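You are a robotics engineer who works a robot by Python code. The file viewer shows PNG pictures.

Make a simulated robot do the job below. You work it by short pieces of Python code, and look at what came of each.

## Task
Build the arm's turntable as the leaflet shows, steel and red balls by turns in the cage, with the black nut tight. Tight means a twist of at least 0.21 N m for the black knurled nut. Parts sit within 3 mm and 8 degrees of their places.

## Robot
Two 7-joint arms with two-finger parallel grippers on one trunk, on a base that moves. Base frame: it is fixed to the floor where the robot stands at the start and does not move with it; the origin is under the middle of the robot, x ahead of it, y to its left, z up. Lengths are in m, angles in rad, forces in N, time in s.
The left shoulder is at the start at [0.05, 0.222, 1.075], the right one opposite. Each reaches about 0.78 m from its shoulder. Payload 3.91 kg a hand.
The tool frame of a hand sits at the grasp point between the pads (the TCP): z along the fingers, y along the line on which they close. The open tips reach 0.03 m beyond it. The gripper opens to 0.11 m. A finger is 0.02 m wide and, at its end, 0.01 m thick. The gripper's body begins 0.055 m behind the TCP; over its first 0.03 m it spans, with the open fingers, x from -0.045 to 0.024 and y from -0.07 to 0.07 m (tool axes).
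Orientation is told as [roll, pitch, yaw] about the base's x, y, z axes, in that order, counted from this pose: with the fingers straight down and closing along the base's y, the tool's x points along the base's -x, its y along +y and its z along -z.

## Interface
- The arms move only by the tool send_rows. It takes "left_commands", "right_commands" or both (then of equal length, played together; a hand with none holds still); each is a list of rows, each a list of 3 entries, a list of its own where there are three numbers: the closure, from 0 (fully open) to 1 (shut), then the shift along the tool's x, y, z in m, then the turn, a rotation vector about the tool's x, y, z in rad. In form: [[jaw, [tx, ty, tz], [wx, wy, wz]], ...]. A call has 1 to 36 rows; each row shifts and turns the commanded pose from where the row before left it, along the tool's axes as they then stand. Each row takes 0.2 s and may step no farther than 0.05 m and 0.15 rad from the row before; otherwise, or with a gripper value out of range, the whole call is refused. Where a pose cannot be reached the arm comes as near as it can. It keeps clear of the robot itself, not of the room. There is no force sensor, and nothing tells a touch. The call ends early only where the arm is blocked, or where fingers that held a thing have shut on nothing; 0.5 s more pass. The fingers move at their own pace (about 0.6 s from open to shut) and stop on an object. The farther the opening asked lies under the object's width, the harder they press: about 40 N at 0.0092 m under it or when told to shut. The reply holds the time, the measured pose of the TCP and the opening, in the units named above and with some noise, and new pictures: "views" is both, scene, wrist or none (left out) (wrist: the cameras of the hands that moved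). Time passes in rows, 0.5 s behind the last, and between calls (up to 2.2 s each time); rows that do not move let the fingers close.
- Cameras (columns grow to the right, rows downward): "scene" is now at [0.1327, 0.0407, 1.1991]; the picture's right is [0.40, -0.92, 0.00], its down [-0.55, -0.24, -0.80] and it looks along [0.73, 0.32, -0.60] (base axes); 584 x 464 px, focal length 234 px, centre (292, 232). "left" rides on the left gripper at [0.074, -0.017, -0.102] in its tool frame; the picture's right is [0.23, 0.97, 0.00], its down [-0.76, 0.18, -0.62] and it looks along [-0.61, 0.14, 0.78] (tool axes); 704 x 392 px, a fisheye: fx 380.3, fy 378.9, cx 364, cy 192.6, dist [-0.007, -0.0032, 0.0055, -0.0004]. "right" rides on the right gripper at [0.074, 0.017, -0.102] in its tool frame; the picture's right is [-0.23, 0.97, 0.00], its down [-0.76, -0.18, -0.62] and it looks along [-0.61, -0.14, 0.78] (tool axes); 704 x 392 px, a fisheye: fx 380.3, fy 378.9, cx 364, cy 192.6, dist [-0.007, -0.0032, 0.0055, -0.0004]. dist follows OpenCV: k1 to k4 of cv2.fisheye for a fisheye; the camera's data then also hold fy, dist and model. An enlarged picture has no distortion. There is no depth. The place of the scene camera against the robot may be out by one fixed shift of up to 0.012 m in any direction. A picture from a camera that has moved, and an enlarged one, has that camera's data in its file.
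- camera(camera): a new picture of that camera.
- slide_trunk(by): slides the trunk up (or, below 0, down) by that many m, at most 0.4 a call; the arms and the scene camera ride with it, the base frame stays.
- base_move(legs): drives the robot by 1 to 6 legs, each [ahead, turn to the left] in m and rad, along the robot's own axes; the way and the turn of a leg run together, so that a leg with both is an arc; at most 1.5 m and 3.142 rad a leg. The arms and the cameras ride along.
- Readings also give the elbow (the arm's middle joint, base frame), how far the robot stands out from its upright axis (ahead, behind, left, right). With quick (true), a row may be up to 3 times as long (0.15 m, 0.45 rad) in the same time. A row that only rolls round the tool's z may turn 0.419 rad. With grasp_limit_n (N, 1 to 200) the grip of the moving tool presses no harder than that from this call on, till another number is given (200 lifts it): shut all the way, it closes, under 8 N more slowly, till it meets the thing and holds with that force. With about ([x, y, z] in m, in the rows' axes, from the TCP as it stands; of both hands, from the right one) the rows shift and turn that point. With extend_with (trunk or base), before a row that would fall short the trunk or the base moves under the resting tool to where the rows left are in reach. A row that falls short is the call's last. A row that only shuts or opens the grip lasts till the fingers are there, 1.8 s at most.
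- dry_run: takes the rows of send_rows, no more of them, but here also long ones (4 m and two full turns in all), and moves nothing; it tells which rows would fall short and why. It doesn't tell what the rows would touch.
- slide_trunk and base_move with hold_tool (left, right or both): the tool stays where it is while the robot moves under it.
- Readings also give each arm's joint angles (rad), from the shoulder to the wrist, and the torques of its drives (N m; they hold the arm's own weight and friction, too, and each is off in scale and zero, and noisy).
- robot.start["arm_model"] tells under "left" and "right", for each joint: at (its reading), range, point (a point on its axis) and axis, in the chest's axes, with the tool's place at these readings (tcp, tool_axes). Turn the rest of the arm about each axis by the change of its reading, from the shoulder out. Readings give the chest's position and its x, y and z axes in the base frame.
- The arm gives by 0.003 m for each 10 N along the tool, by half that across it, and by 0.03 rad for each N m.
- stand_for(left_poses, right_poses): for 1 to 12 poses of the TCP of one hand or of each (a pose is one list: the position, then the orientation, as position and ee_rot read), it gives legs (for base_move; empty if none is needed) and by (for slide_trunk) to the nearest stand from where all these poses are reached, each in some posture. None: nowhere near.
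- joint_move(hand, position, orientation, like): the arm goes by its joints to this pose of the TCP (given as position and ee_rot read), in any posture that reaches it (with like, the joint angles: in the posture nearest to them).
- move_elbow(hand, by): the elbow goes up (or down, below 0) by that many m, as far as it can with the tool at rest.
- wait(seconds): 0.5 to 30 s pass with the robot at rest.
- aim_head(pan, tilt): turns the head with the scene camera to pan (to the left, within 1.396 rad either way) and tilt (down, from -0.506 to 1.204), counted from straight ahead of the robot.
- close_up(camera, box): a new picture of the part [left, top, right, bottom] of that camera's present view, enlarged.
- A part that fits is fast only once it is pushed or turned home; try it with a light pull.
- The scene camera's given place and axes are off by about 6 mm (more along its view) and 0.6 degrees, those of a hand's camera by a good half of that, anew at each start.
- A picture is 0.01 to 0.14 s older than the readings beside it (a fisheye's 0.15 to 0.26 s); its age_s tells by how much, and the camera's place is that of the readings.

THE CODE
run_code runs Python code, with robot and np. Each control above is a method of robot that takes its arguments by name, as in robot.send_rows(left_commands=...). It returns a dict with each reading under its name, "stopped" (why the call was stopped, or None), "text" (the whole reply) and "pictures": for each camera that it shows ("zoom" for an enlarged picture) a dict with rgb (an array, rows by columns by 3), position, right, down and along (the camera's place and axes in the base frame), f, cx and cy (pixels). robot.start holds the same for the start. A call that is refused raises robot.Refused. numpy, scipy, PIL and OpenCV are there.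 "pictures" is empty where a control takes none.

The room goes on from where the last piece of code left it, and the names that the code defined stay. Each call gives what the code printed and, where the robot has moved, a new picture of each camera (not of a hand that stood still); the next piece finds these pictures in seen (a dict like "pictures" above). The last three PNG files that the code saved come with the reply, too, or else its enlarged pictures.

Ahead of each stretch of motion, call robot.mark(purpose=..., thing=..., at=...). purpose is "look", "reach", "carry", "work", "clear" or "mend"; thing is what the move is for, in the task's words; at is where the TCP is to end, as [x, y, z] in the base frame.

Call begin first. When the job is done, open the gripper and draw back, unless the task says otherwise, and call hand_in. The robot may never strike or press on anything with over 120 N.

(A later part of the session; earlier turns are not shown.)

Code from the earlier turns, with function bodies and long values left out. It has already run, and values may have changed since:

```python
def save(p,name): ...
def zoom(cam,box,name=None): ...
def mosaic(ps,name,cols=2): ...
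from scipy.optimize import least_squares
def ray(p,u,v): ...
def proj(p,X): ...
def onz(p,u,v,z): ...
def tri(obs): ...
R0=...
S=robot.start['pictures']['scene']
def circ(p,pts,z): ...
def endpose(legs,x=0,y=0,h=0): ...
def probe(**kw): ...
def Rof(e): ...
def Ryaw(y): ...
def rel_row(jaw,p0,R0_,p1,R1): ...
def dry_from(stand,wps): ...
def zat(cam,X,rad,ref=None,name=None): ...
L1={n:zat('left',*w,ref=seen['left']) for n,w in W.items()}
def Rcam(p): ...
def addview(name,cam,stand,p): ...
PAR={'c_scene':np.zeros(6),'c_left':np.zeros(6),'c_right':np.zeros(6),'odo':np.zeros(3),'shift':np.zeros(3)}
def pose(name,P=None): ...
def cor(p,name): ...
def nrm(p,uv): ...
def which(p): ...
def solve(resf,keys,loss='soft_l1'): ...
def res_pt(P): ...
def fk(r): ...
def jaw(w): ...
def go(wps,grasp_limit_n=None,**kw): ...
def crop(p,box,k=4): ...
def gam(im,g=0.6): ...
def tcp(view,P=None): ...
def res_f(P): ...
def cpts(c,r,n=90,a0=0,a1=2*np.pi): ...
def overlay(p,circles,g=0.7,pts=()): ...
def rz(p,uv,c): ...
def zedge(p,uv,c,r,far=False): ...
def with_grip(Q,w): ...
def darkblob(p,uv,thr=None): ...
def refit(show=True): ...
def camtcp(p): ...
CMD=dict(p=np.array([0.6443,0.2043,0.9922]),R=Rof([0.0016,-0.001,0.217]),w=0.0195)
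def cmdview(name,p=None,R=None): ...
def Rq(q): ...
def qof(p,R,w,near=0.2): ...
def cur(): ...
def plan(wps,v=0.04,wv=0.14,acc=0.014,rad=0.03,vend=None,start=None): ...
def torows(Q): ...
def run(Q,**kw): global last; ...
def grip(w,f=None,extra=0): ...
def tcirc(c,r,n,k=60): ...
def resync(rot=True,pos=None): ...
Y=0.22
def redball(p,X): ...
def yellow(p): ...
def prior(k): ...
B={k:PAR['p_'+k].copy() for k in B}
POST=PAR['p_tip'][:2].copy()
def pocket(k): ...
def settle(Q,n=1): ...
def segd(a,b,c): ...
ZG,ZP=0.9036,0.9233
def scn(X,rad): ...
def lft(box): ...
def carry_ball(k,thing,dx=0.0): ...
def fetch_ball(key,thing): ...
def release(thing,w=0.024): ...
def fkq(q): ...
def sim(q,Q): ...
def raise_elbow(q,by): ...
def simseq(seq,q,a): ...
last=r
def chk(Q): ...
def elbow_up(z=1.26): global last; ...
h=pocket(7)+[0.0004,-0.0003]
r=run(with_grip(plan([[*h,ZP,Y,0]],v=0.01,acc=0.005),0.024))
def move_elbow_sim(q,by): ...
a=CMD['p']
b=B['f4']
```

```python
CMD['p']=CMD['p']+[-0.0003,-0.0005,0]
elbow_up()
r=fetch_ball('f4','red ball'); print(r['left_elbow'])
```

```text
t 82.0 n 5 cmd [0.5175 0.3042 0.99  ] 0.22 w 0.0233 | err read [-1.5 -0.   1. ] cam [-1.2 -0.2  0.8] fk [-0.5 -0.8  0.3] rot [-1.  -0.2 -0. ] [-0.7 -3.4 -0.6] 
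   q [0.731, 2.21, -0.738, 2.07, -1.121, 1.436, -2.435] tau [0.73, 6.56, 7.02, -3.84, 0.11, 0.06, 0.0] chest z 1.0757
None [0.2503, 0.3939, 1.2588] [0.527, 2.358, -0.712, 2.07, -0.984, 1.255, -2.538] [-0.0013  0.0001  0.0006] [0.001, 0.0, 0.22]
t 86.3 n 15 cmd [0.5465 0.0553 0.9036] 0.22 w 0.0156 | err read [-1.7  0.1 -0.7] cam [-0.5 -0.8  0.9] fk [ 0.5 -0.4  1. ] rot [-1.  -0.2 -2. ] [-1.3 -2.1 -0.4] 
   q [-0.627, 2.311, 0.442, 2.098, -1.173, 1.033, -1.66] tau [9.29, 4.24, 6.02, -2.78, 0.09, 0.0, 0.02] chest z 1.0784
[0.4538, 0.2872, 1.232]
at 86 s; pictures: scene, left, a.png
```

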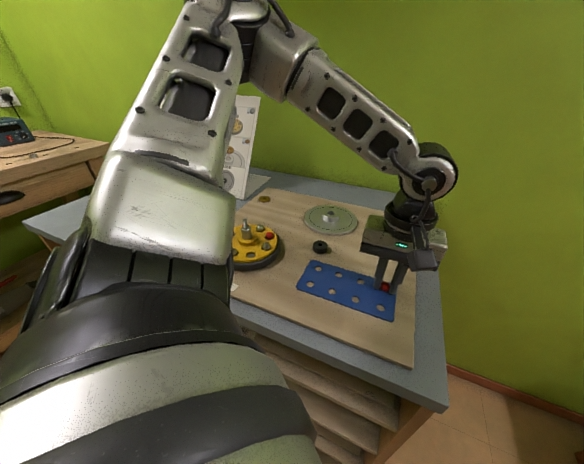

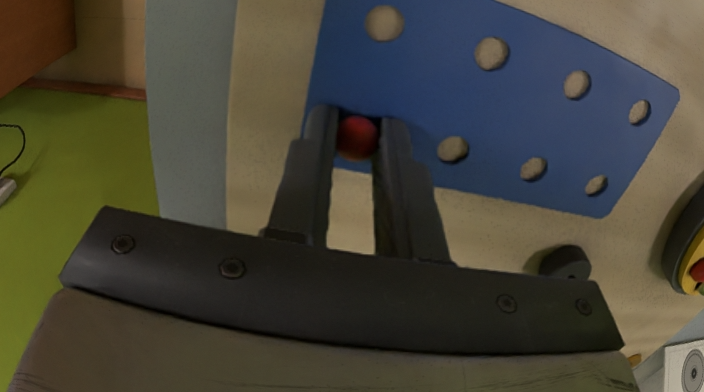

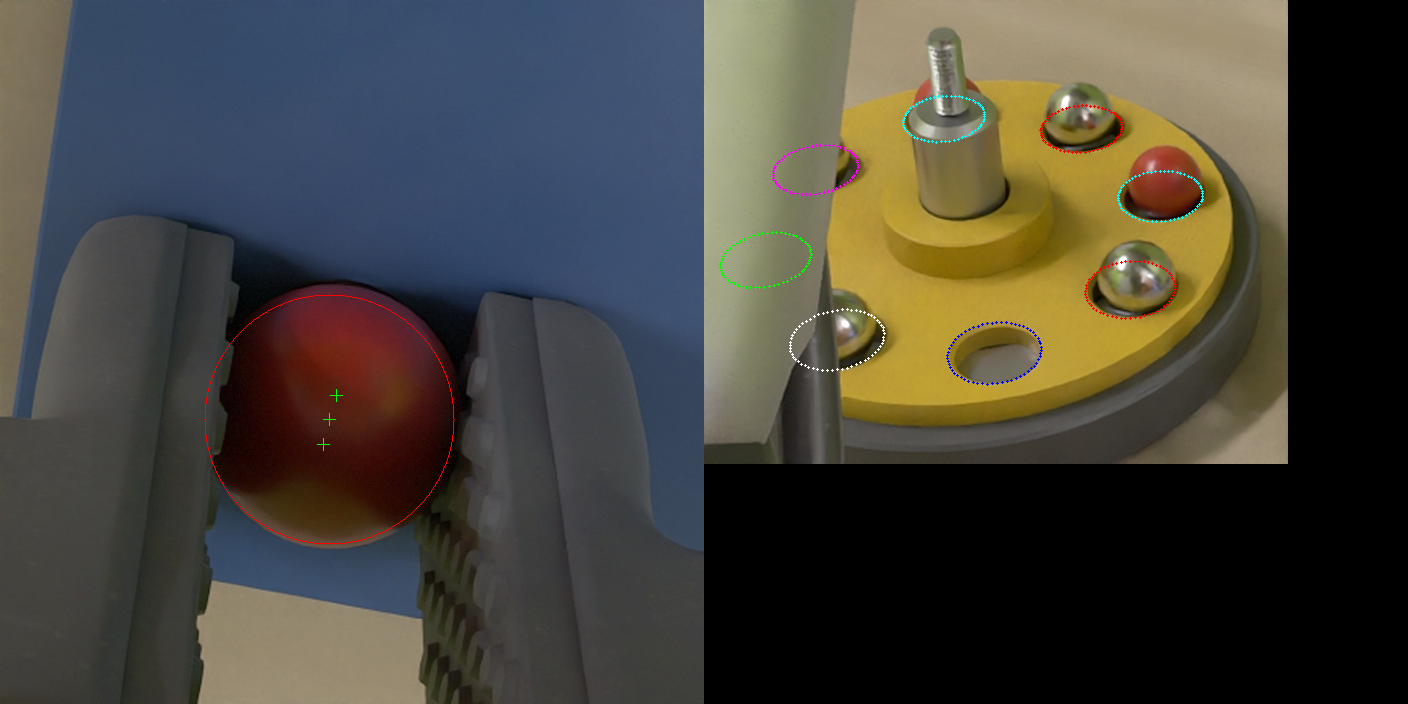

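```python
r=carry_ball(5,'red ball',0.0002); print(r['left_elbow'])
```

```text
t 89.8 n 16 cmd [0.4517 0.2961 0.9233] 0.22 w 0.0155 | err read [0.3 0.6 1.4] cam [-0.3 -0.2  1. ] fk [-0.3 -0.3  1.2] rot [ 5. -4.  3.] [ 5.2 -2.5  4.1] 
   q [0.899, 2.32, -1.079, 2.365, -1.281, 1.241, -2.353] tau [-1.29, 3.97, 5.81, -2.31, 0.26, -0.07, 0.0] chest z 1.0771
[0.2104, 0.4236, 1.2004]
at 90 s; pictures: scene, left, a.png
```

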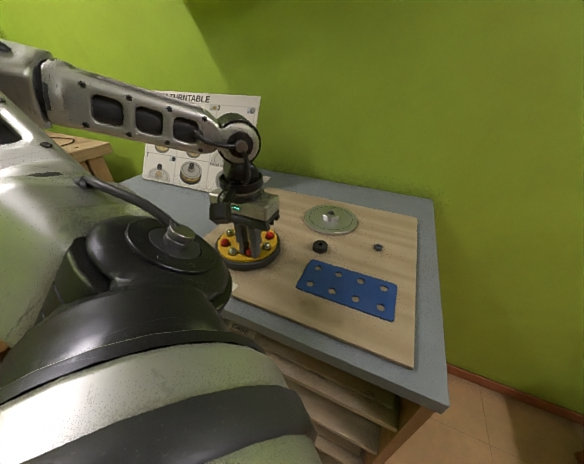

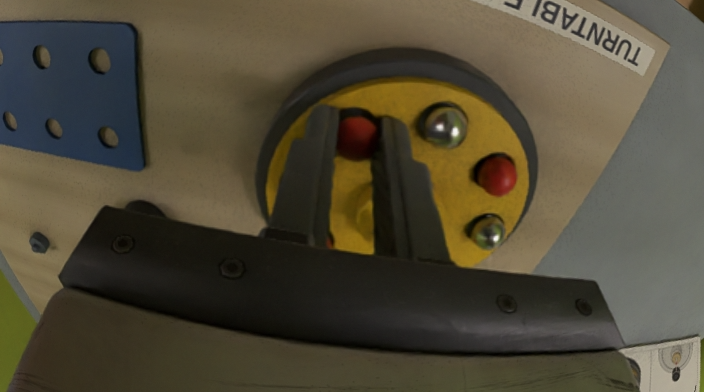

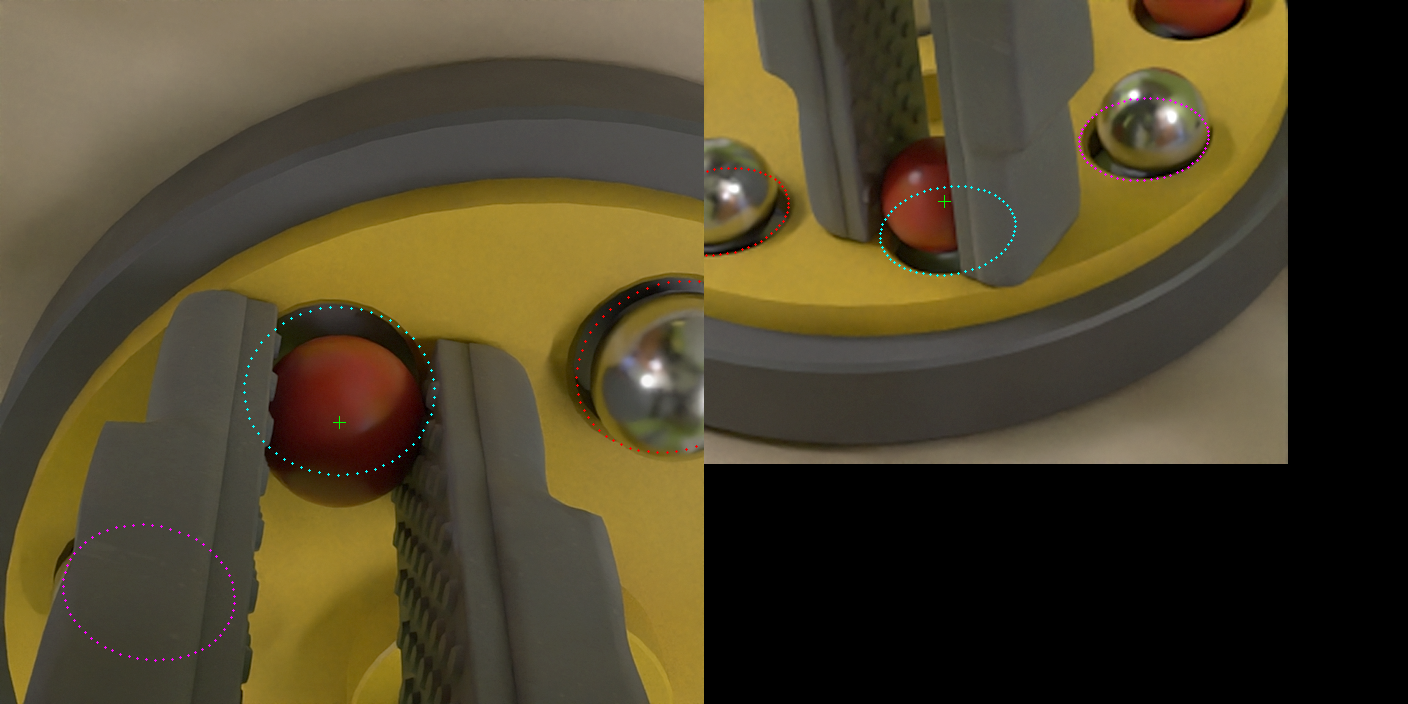

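```python
release('red ball')
tp=PAR['p_tophole'].copy(); p=scn(tp,0.04); c=circ(p,darkblob(p,proj(p,tp)[0],75)[::4],tp[2]); print(c,tp)
assert np.linalg.norm(c[0]-tp[:2])<0.003
CMD['p']=CMD['p']+[0,0.0003,0.0004]
a=CMD['p']; robot.mark(purpose='reach',thing='top disc',at=[tp[0],tp[1],0.908])
Q=plan([[a[0],a[1],1.0,Y,0.024],[0.56,0.27,0.995,Y,0.062],[tp[0],tp[1],0.965,Y,0.062],[tp[0],tp[1],0.9082,Y,0.062]],rad=0.022,vend=0.006)
r=run(chk(settle(Q))); print(r['left_elbow'])
g=[lft([255,60,465,230]),scn(tp,0.06),scn([*POST,0.897],0.07)]
mosaic([overlay(g[0],[(tp,0.0105),(tp,0.0213)]),gam(g[1]['rgb']),gam(g[2]['rgb'])],'a.png',3)
```

```text
t 90.4 n 1 cmd [0.4517 0.2961 0.9233] 0.22 w 0.0233 | err read [0.3 0.4 1.3] cam [-0.3 -0.4  1. ] fk [-0.1 -0.7  1.5] rot [ 5. -4.  3.] [ 3.9 -1.6  4.3] 
   q [0.899, 2.32, -1.077, 2.365, -1.279, 1.241, -2.354] tau [-1.52, 3.83, 5.54, -1.49, 0.07, -0.12, 0.07] chest z 1.077
(array([0.6924, 0.2473]), np.float64(0.010045233273074019), np.float64(0.00016371886297846452)) [0.6926 0.2471 0.8901]
t 93.8 n 15 cmd [0.6926 0.2471 0.9082] 0.22 w 0.0608 | err read [-1.4 -0.8 -0.7] cam [-0.6 -0.9 -0.6] fk [-0.9 -0.7  0.6] rot [0.5 2.2 4. ] [ 0.1 -1.2  4.1] 
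   q [-0.621, 1.997, 0.321, 1.45, -1.175, 1.292, -2.442] tau [7.96, 8.28, 7.42, -3.36, 0.24, -0.14, -0.02] chest z 1.0771
[0.4325, 0.358, 1.1718]
at 94 s; pictures: scene, left
```

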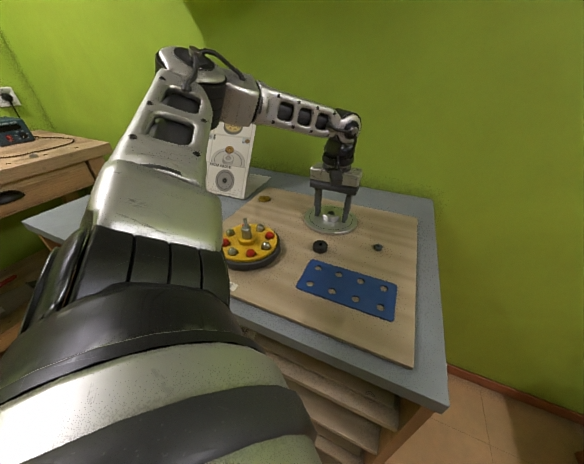

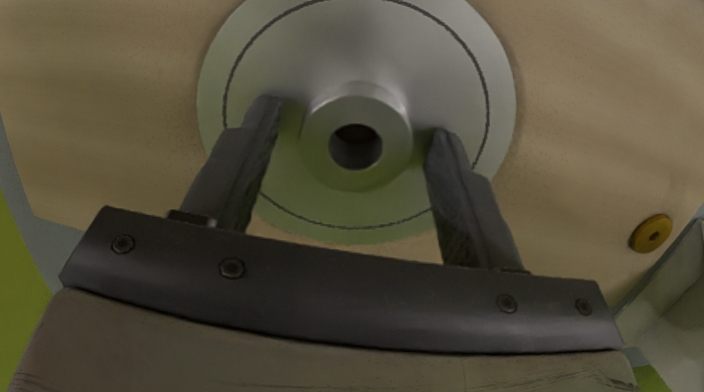

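View /workdir/runs/start0/a.png

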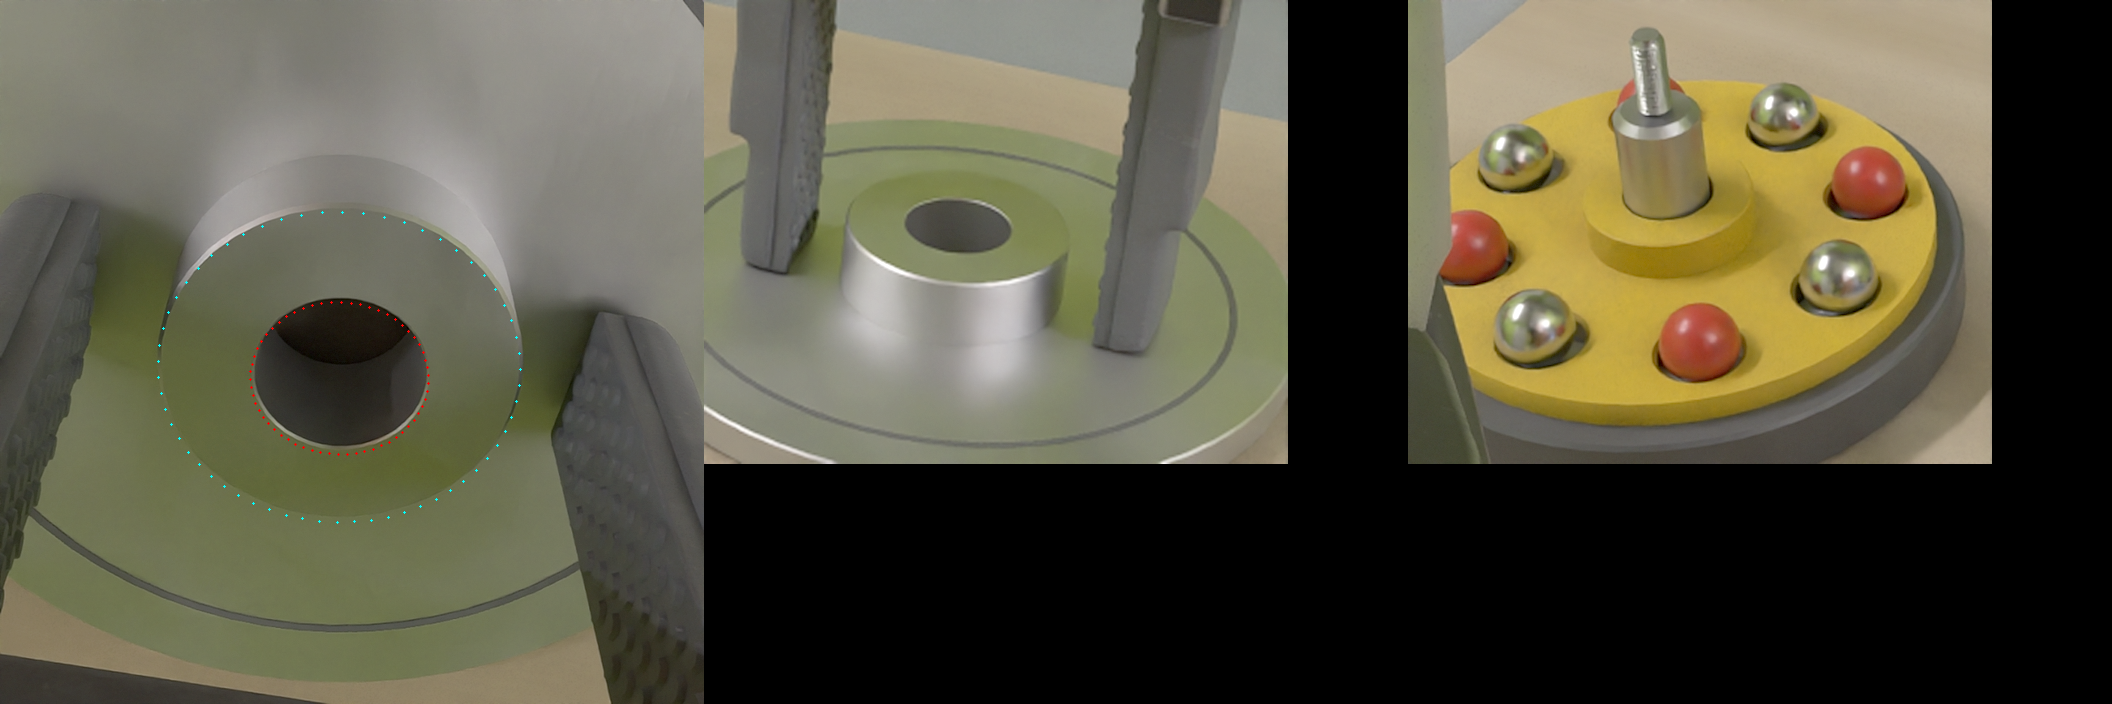

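```python
r=grip(0); g0=lft([255,60,465,230])
robot.mark(purpose='carry',thing='top disc',at=[*POST,0.942])
a=CMD['p']; r=run(plan([[a[0]-0.002,a[1]+0.001,0.93,Y,0]],v=0.02,acc=0.006)); g1=lft([255,60,465,230])
mosaic([gam(g0['rgb']),gam(g1['rgb'])],'a.png')
```

```text
t 94.7 n 1 cmd [0.6926 0.2471 0.9082] 0.22 w 0.0433 | err read [-1.2 -0.9 -0.2] cam [-0.4 -1.  -0.2] fk [-0.6 -0.8  1. ] rot [1.  0.2 4. ] [ 0.5 -2.   4. ] 
   q [-0.62, 1.997, 0.321, 1.45, -1.175, 1.292, -2.442] tau [8.37, 7.77, 7.17, -3.0, 0.14, -0.02, 0.04] chest z 1.0771
t 95.8 n 4 cmd [0.6906 0.2481 0.93  ] 0.22 w 0.0433 | err read [-0.9  0.  -0.7] cam [0.3 1.4 0.8] fk [-0.1 -0.1  0.3] rot [0. 0. 4.] [ 1.3 -1.6  2.1] 
   q [-0.56, 1.998, 0.316, 1.447, -1.169, 1.349, -2.447] tau [9.18, 9.36, 8.75, -4.01, 0.18, 0.09, -0.02] chest z 1.0771
at 96 s; pictures: scene, left, a.png
```

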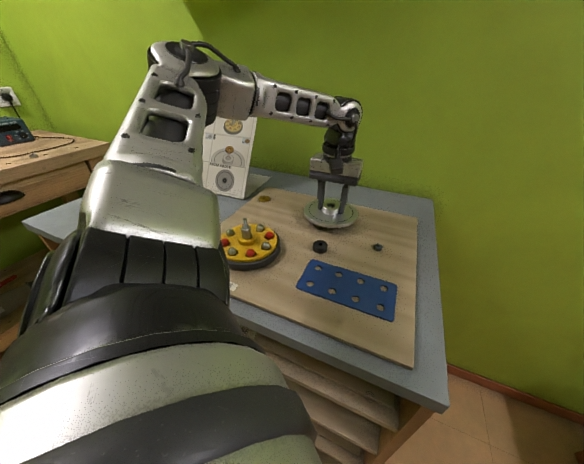

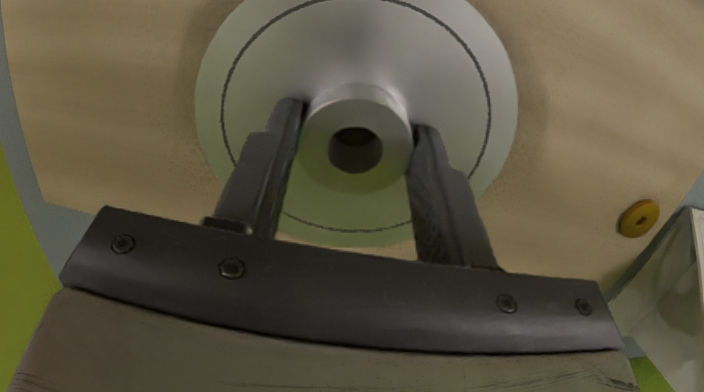

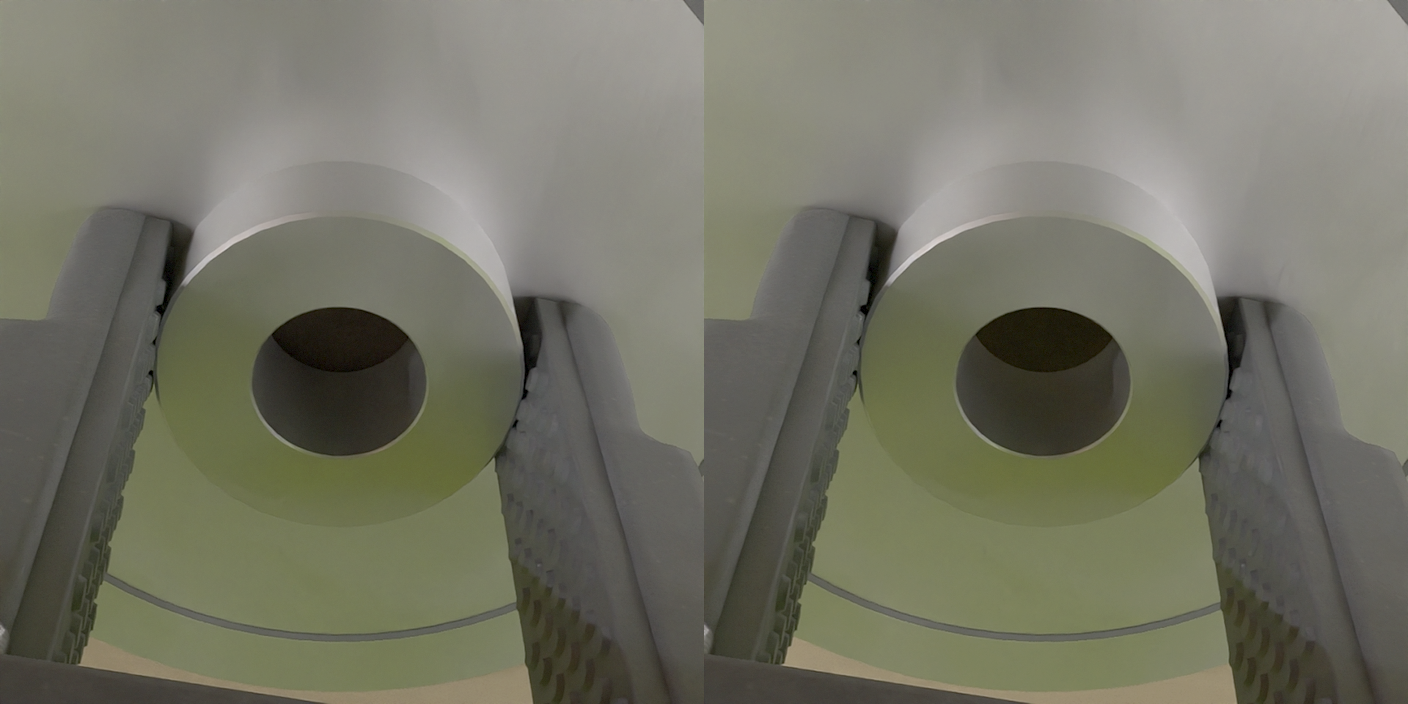

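```python
Q=plan([[0.6,0.285,1.008,Y,0],[*POST,1.012,Y,0],[*POST,0.97,Y,0]],rad=0.025,v=0.03,acc=0.008,vend=0.005)
r=run(chk(settle(Q)))
g=[lft([305,95,405,195]),scn([*POST,0.945],0.035)]
t,R=tcp('L_')
mosaic([overlay(g[0],[(t+R@[0,0,0.018],0.0105),(PAR['p_tip'],0.0027)]),overlay(g[1],[(t+R@[0,0,0.018],0.0105),(PAR['p_tip'],0.0027)])],'a.png')
```

```text
t 99.3 n 16 cmd [0.48   0.3335 0.97  ] 0.22 w 0.0433 | err read [-0.7 -1.1 -0.1] cam [ 0.  -0.8  0.3] fk [-0.  -1.8  0.1] rot [-0.4  2.   4. ] [ 0.6 -1.4  3.1] 
   q [0.974, 2.283, -0.99, 2.159, -1.199, 1.449, -2.498] tau [-0.28, 5.31, 7.72, -3.21, 0.03, -0.05, -0.01] chest z 1.0771
at 99 s; pictures: scene, left, a.png
```

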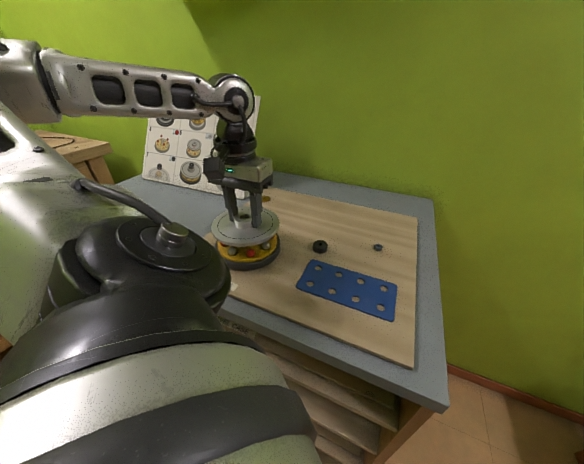

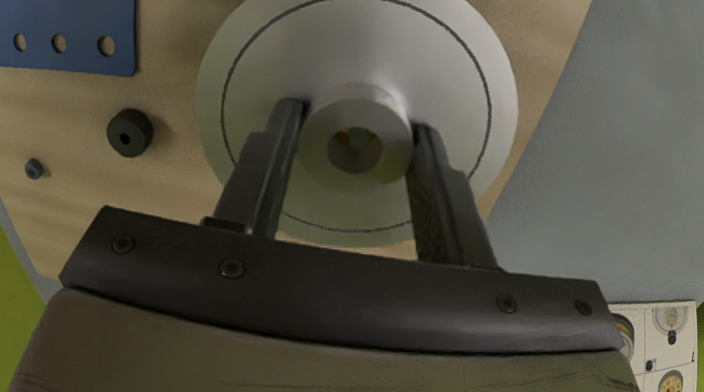

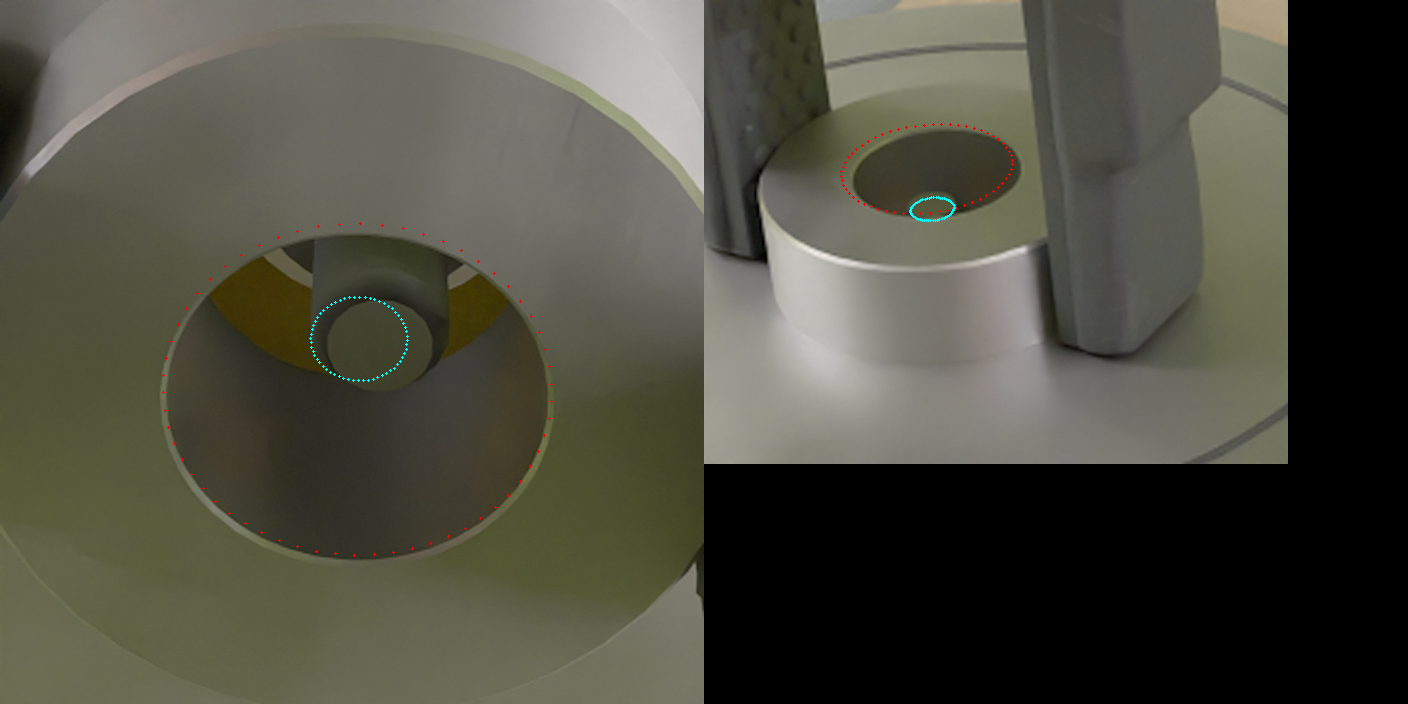

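```python
PC=POST+[-0.0005,0.001]
r=run(settle(plan([[*PC,0.967,Y,0],[*PC,0.942,Y,0]],v=0.008,acc=0.003,rad=0.002)))
g=[lft([255,60,465,230]),scn([*POST,0.905],0.08)]
mosaic([gam(g[0]['rgb']),overlay(g[1],[([*POST,0.903],0.068),([*POST,0.924],0.0213)])],'a.png')
```

```text
t 100.9 n 8 cmd [0.4795 0.3345 0.942 ] 0.22 w 0.0433 | err read [-0.7 -1.6  2.5] cam [-0.1 -1.1  1.6] fk [-0.5 -1.9  2.3] rot [0. 0. 4.] [ 0.6 -2.6  3.1] 
   q [0.972, 2.272, -1.079, 2.182, -1.255, 1.37, -2.492] tau [-1.58, 4.03, 5.47, -2.4, -0.04, -0.03, 0.03] chest z 1.0773
at 101 s; pictures: scene, left, a.png
```

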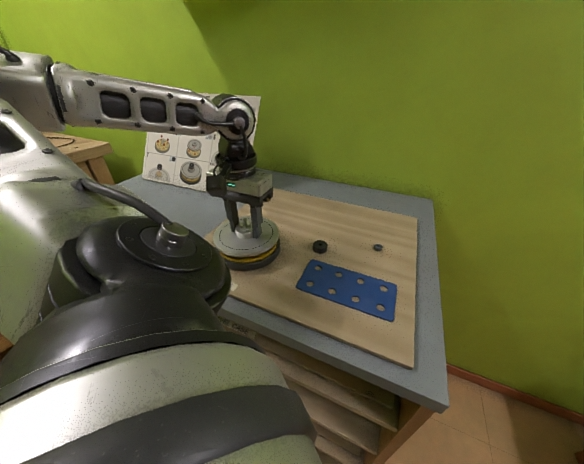

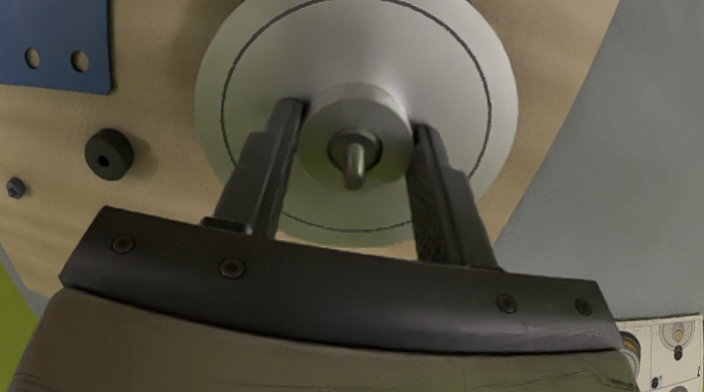

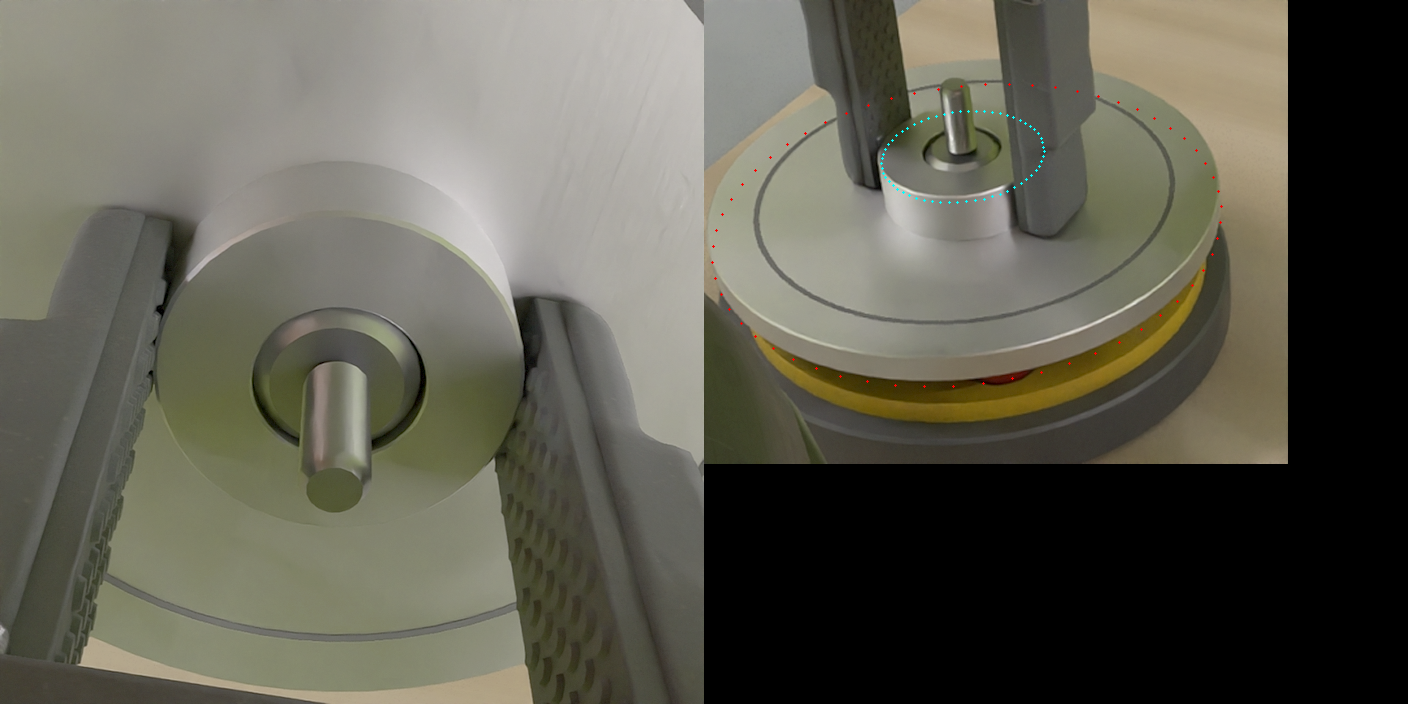

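```python
release('top disc',0.058)
S1p=robot.camera(camera='scene')['pictures']['scene']
S0c=cor(S,'S0');S1c=cor(S1p,'S1')
print(tri([(S0c,215,190),(S1c,243,198)]),tri([(S0c,218,85),(S1c,260,95)]),tri([(S0c,235,167),(S1c,270,177)]),tri([(S0c,93,180),(S1c,141,177)]))
print(onz(S1c,243,198,0.862),onz(S1c,270,177,0.862))
ws=PAR['p_washer'].copy(); a=CMD['p']
for yw in (0.6,0.9,1.2,1.5):
    Q=plan([[a[0],a[1],1.0,Y,0.058],[ws[0],ws[1],0.97,yw,0.05],[ws[0],ws[1],0.9,yw,0.05]],rad=0.022,vend=0.006)
    o=sim(last['left_joint angles'],Q); print(yw,o[-1].round(2),robot.dry_run(left_commands=torows(Q))['text'])
    print([ (ws+Ryaw(yw)@[x,y,0])[:2].round(3) for x in (-0.045,0.024) for y in (0.07,)])
```

```text
t 101.5 n 1 cmd [0.4795 0.3345 0.942 ] 0.22 w 0.0578 | err read [-0.8 -1.4  2.1] cam [-0.1 -1.   1.2] fk [-0.5 -1.2  2.3] rot [ 1.9 -3.7  3. ] [ 0.5 -3.4  3.9] 
   q [0.972, 2.274, -1.08, 2.182, -1.257, 1.368, -2.492] tau [-1.65, 4.02, 4.85, -1.84, 0.01, -0.11, 0.02] chest z 1.0772
(array([0.6246, 0.4999, 0.8762]), [np.float64(0.0028220810003748314), np.float64(0.0028220810003750075)]) (array([0.7633, 0.5386, 1.127 ]), [np.float64(0.0007934878729374966), np.float64(0.0007934878729375972)]) (array([0.7985, 0.5479, 0.8738]), [np.float64(0.0007222943845983597), np.float64(0.0007222943845984904)]) (array([0.5212, 0.8944, 0.8747]), [np.float64(0.0018973625513790187), np.float64(0.0018973625513792637)])
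[0.6462 0.526  0.862 ] [0.8208 0.5684 0.862 ]
0.6 [ 0.42  1.53 -0.31  1.01 -1.66  1.65 -2.64  0.39  0.41  1.07] every row is in reach
[array([0.67 , 0.543]), array([0.613, 0.504])]
0.9 [ 0.31  1.51 -0.16  1.01 -1.7   1.67 -2.34  0.39  0.41  1.06] every row is in reach
[array([0.645, 0.539]), array([0.602, 0.485])]
1.2 [ 0.3   1.35  0.15  1.01 -2.    1.83 -2.09  0.4   0.4   1.03] every row is in reach
[array([0.623, 0.528]), array([0.598, 0.463])]
1.5 [-0.19  1.64  0.12  1.01 -1.47  1.54 -1.74  0.39  0.41  1.1 ] every row is in reach
[array([0.606, 0.51 ]), array([0.601, 0.441])]
at 102 s; pictures: scene, left
```

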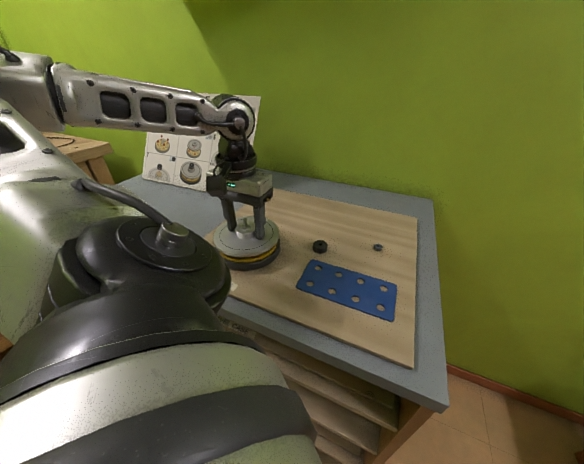

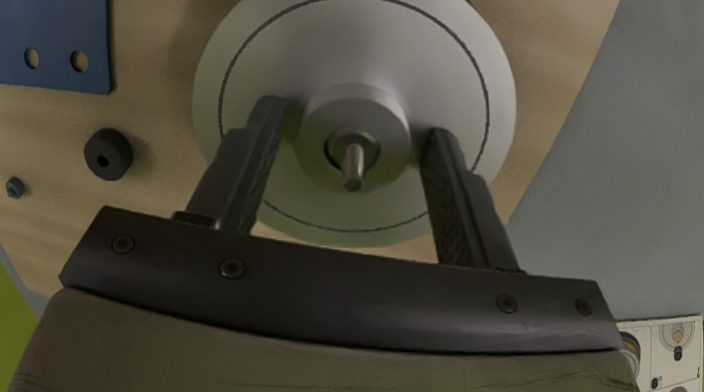

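```python
c0=tri([(cor(R0['washer'],'R0'),674,204),(cor(L1['washer'],'L1'),677,104)]); print(c0)
zl=cor(zoom('scene',[235,85,275,120]),'S1'); zg=zoom('scene',[185,100,295,240]); zw=scn([0.66,0.49,0.875],0.06); ll=lft([590,290,704,392])
mosaic([gam(zl['rgb']),gam(zg['rgb']),gam(zw['rgb']),gam(ll['rgb'])],'a.png')
```

```text
(array([0.6417, 0.5163, 0.8609]), [np.float64(5.871432300519237e-05), np.float64(5.8714323005092875e-05)])
at 102 s; pictures: a.png
```

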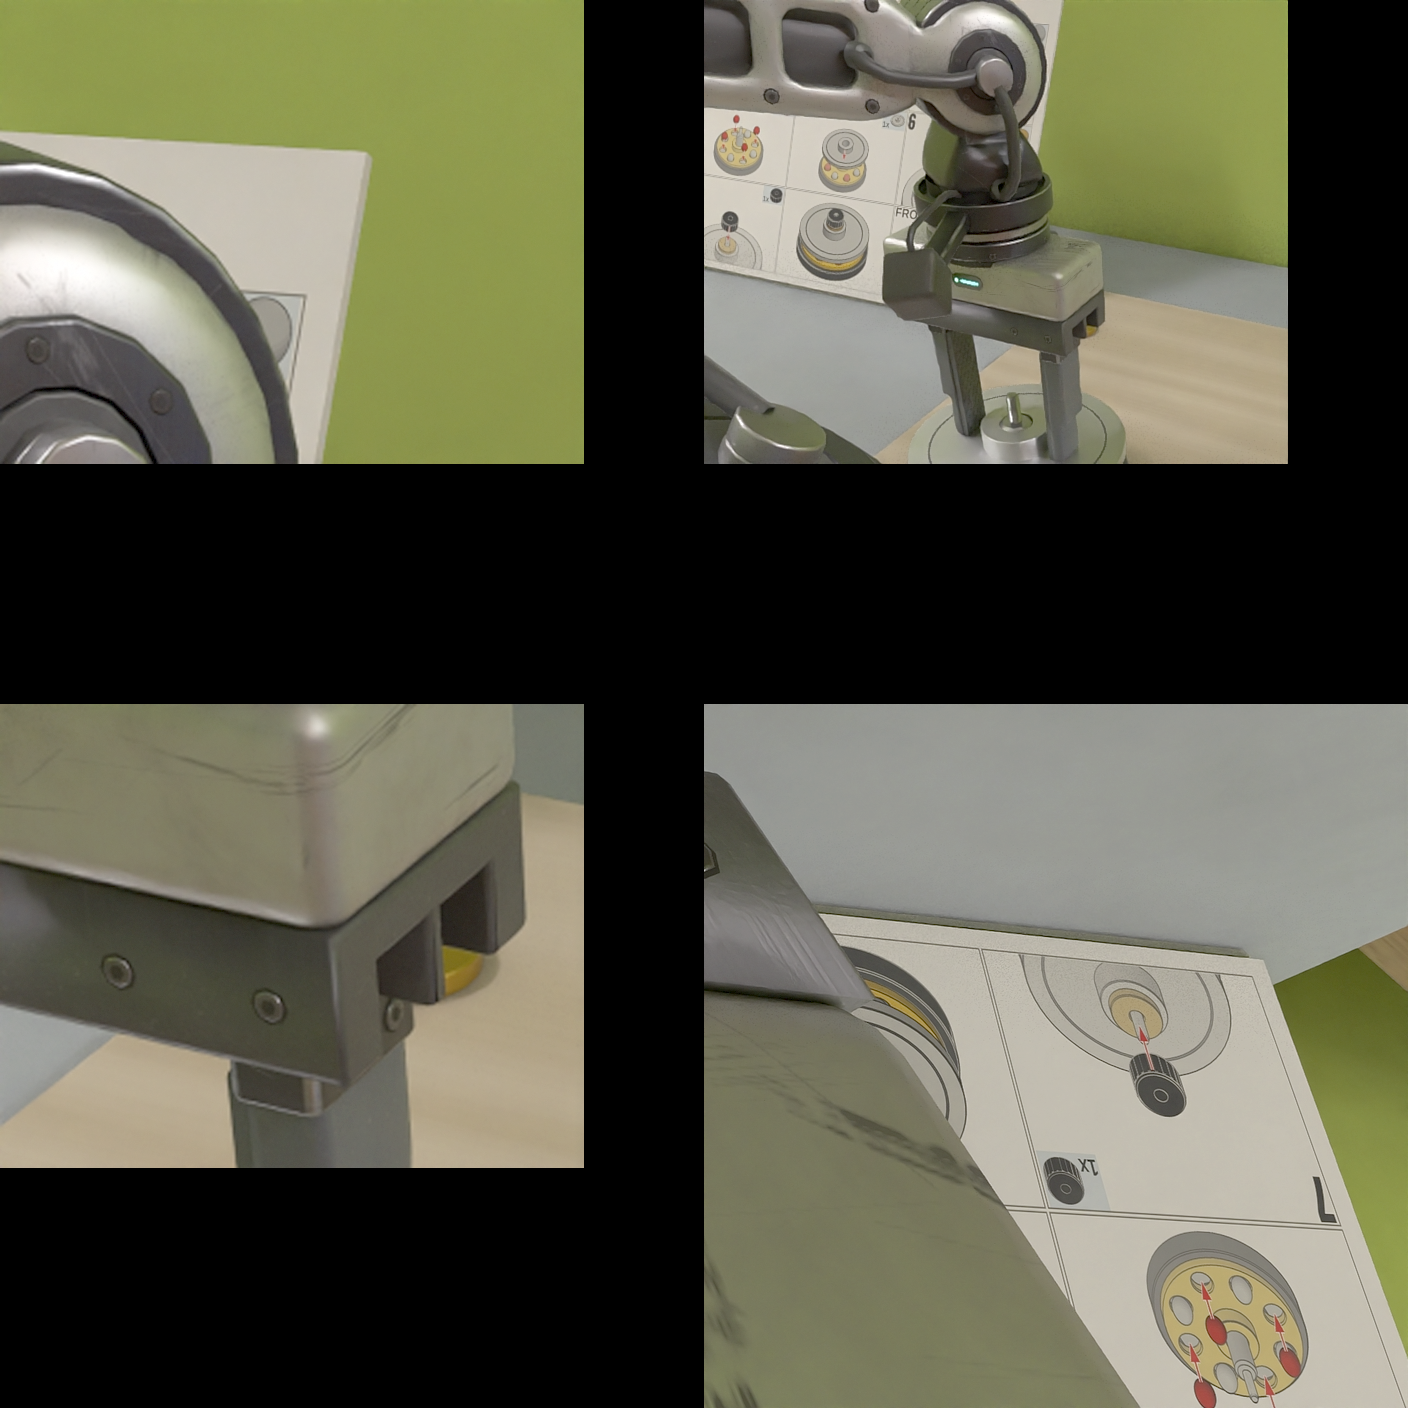

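```python
z0=dict(cor(S,'S0')); z0.update(f=906.2,cx=821.7,cy=607.1)
c1=tri([(z0,536,41),(zl,371,153)]); print(c1,tri([(z0,521,443),(cor(L1['washer'],'L1'),677,104)]))
E0,E1=c0[0],c1[0]; Vl=np.array([-0.25,0.968,0])
LF=np.array([E0+(E1-E0)*s+Vl*t for s in np.linspace(0,1,60) for t in np.linspace(0,0.2,30)])
BOX=[((-0.047,-0.07,-0.11),(0.03,0.07,-0.055)),((-0.045,-0.045,-0.24),(0.045,0.045,-0.11)),((0,-0.04,-0.13),(0.1,0.005,-0.08)),((-0.012,-0.045,-0.055),(0.012,0.045,0.03))]
def clear(q):
    X=(LF-q[:3])@Rq(q); return min(np.linalg.norm(np.maximum(np.maximum(np.array(lo)-X,X-np.array(hi)),0),axis=1).min() for lo,hi in BOX)
a=CMD['p']
for yw in (1.2,1.35,1.5,1.65):
    Q=plan([[a[0],a[1],1.005,Y,0.058],[0.63,0.40,0.985,yw,0.05],[ws[0],ws[1],0.95,yw,0.05],[ws[0],ws[1],0.9,yw,0.05]],rad=0.022,vend=0.006)
    o=sim(last['left_joint angles'],Q); print(yw,len(Q),np.array([clear(q) for q in Q[-9:]]).round(3),o[:,9].min(),o[-1].round(2))
```

```text
(array([0.7833, 0.5543, 1.1221]), [np.float64(0.00047327484481633503), np.float64(0.00047327484481629974)]) (array([0.6404, 0.5153, 0.8634]), [np.float64(0.001212820490312824), np.float64(0.0012128204903127677)])
1.2 16 [0.153 0.134 0.103 0.071 0.046 0.033 0.028 0.025 0.024] 1.0966538159390964 [-0.19  1.64  0.11  1.01 -1.47  1.54 -2.04  0.39  0.41  1.1 ]
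1.35 17 [0.149 0.128 0.098 0.068 0.043 0.032 0.028 0.026 0.025] 1.099925057166368 [-0.17  1.65  0.07  1.01 -1.45  1.53 -1.89  0.39  0.41  1.1 ]
1.5 18 [0.139 0.119 0.09  0.061 0.039 0.029 0.026 0.024 0.024] 1.1042578491761847 [-0.16  1.67  0.03  1.01 -1.41  1.51 -1.75  0.39  0.41  1.1 ]
1.65 19 [0.128 0.11  0.082 0.052 0.032 0.024 0.022 0.021 0.021] 1.109102073747861 [-0.16  1.69 -0.01  1.01 -1.38  1.49 -1.6   0.39  0.41  1.11]
at 102 s; pictures: none, as the robot has not moved
```

```python
YW=1.3
CMD['p']=CMD['p']+[-0.0004,-0.0008,0.0003]
a=CMD['p']; robot.mark(purpose='reach',thing='washer',at=[ws[0],ws[1],0.9])
Q=plan([[a[0],a[1],1.0,Y,0.058],[0.63,0.405,0.98,YW,0.048],[ws[0],ws[1],0.95,YW,0.048],[ws[0],ws[1],0.906,YW,0.048]],rad=0.02,vend=0.006)
r=run(chk(settle(Q))); print(r['left_elbow'])
g=[lft([270,50,450,200]),scn(ws+[0,0,0.005],0.045),zoom('scene',[215,120,320,260])]
t,R=tcp('L_'); w=r['left_grip_width']
fp=[t+R@[sx*0.0099,sy*(w/2+0.0038),0.03] for sx in (1,-1) for sy in (1,-1)]
mosaic([overlay(p,[(ws,0.017),(ws,0.0045),(ws-[0,0,0.004],0.017)],pts=fp) for p in g[:2]]+[g[2]],'a.png')
```

```text
t 105.4 n 18 cmd [0.6722 0.4603 0.906 ] 1.3 w 0.0487 | err read [-1.4  0.4 -1. ] cam [-1.6  0.7 -0.5] fk [-0.6  0.8  0.2] rot [ 1.8 -4.7  4. ] [ 0.7 -3.4  3.9] 
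   q [-0.087, 1.642, 0.033, 1.014, -1.482, 1.559, -1.936] tau [5.33, 13.09, 6.53, -0.45, 0.02, 0.07, 0.02] chest z 1.0769
[0.3869, 0.4113, 1.0949]
at 105 s; pictures: scene, left, a.png
```

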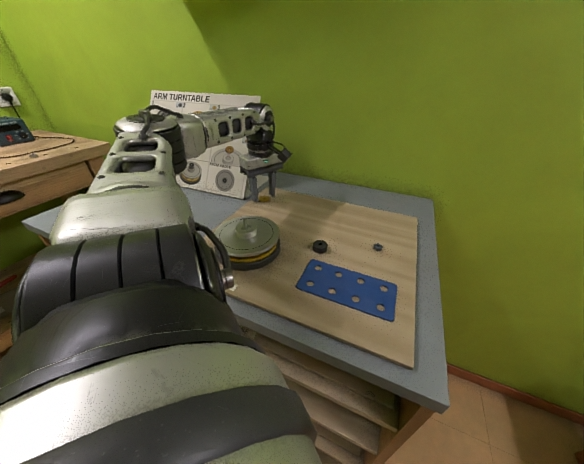

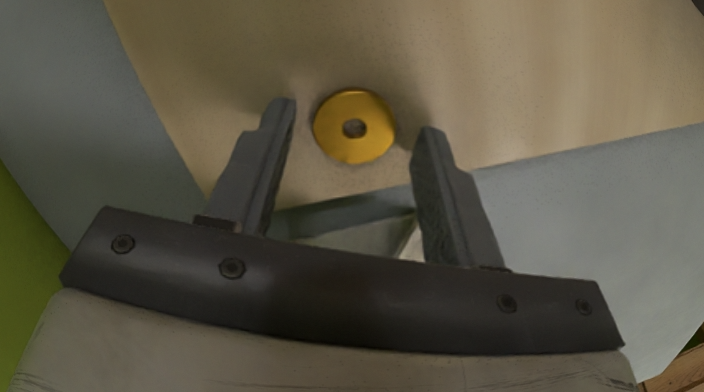

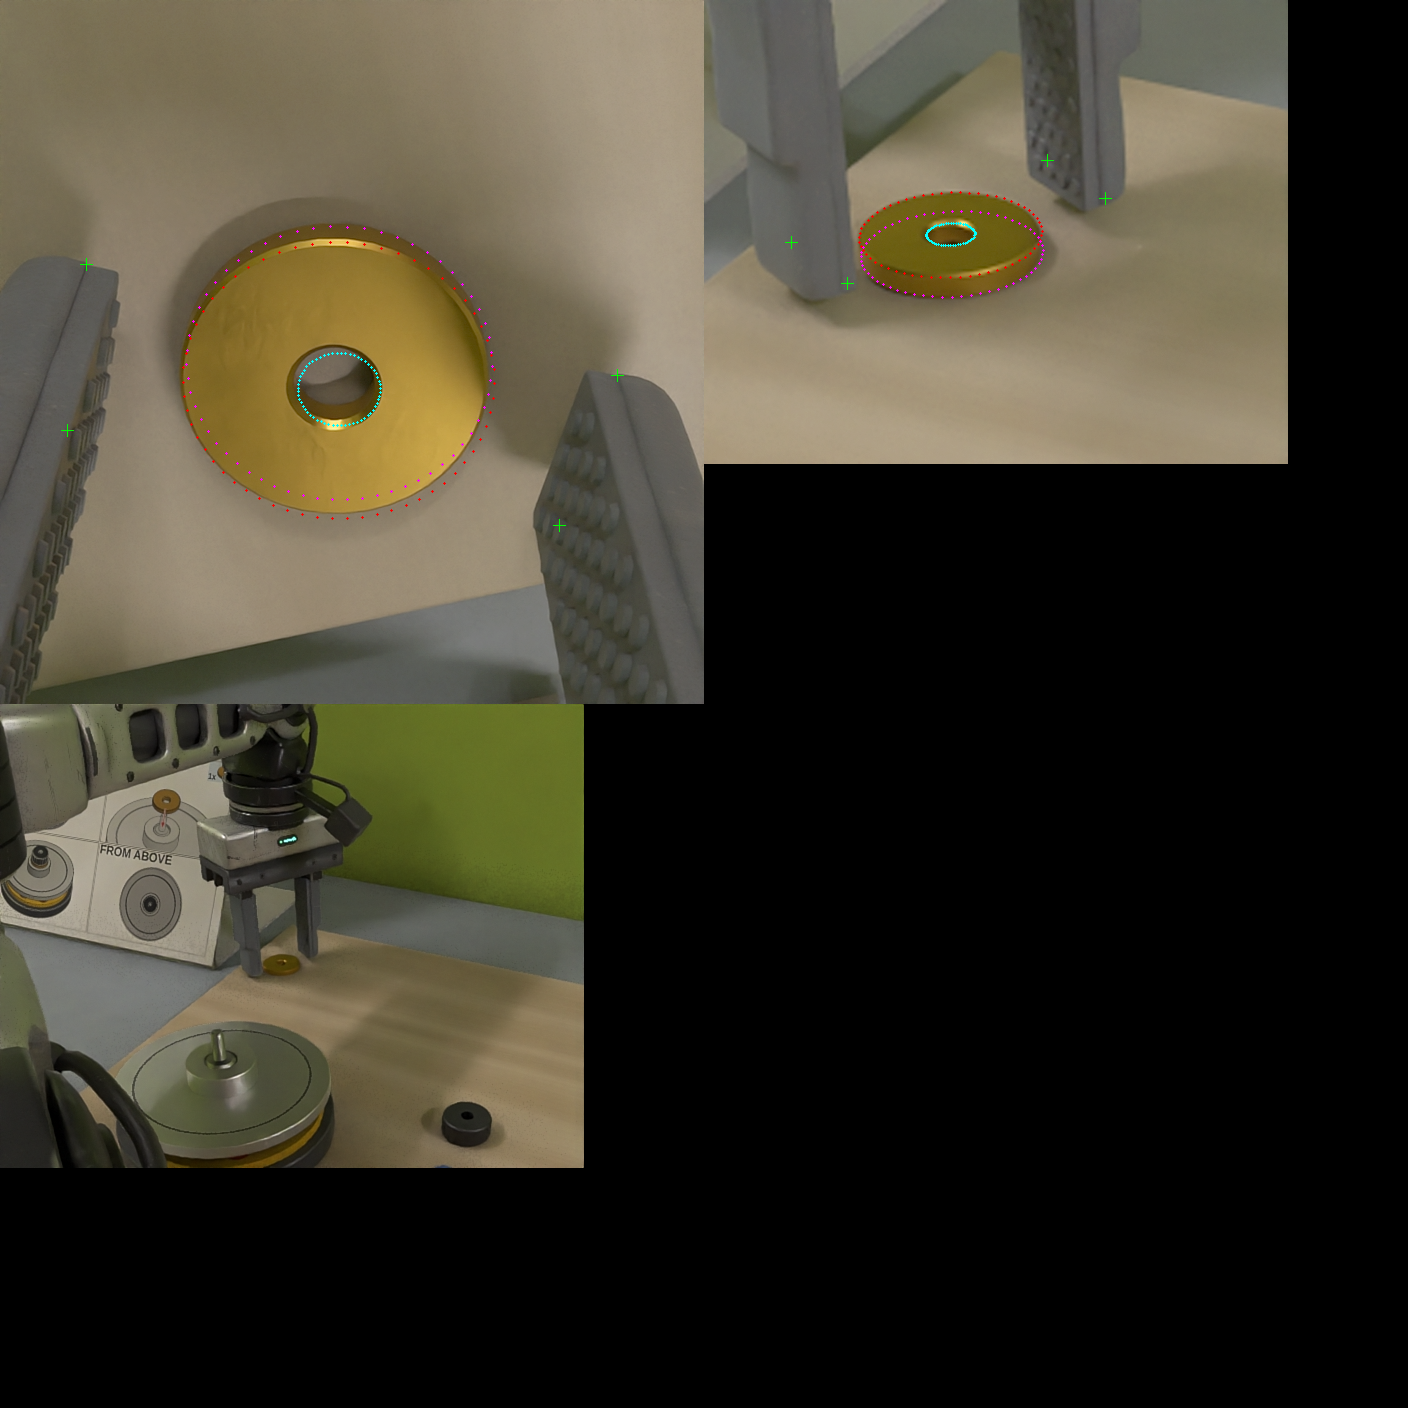

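```python
def f(d):
    return np.r_[(proj(g[0],ws-d)[0]-[334.5,387.5])/1.5,(proj(g[1],fp[1]+d)[0]-[397,207])/1.5,(proj(g[1],fp[0]+d)[0]-[138,293])/3]
print(proj(g[1],np.array(fp)))
s=least_squares(f,np.zeros(3),x_scale=1e-3); print(s.x,s.fun)
mosaic([gam(crop(g[1],[310,150,440,240],5)),gam(crop(g[1],[50,230,180,320],5))],'a.png')
```

```text
[[142.9959 283.3984]
 [400.7871 197.8644]
 [ 87.2131 242.2524]
 [342.6639 159.8313]]
[-0.0003  0.0013 -0.002 ] [ 0.417   0.8093 -1.3554 -0.519  -0.1534 -0.3664]
at 105 s; pictures: a.png
```

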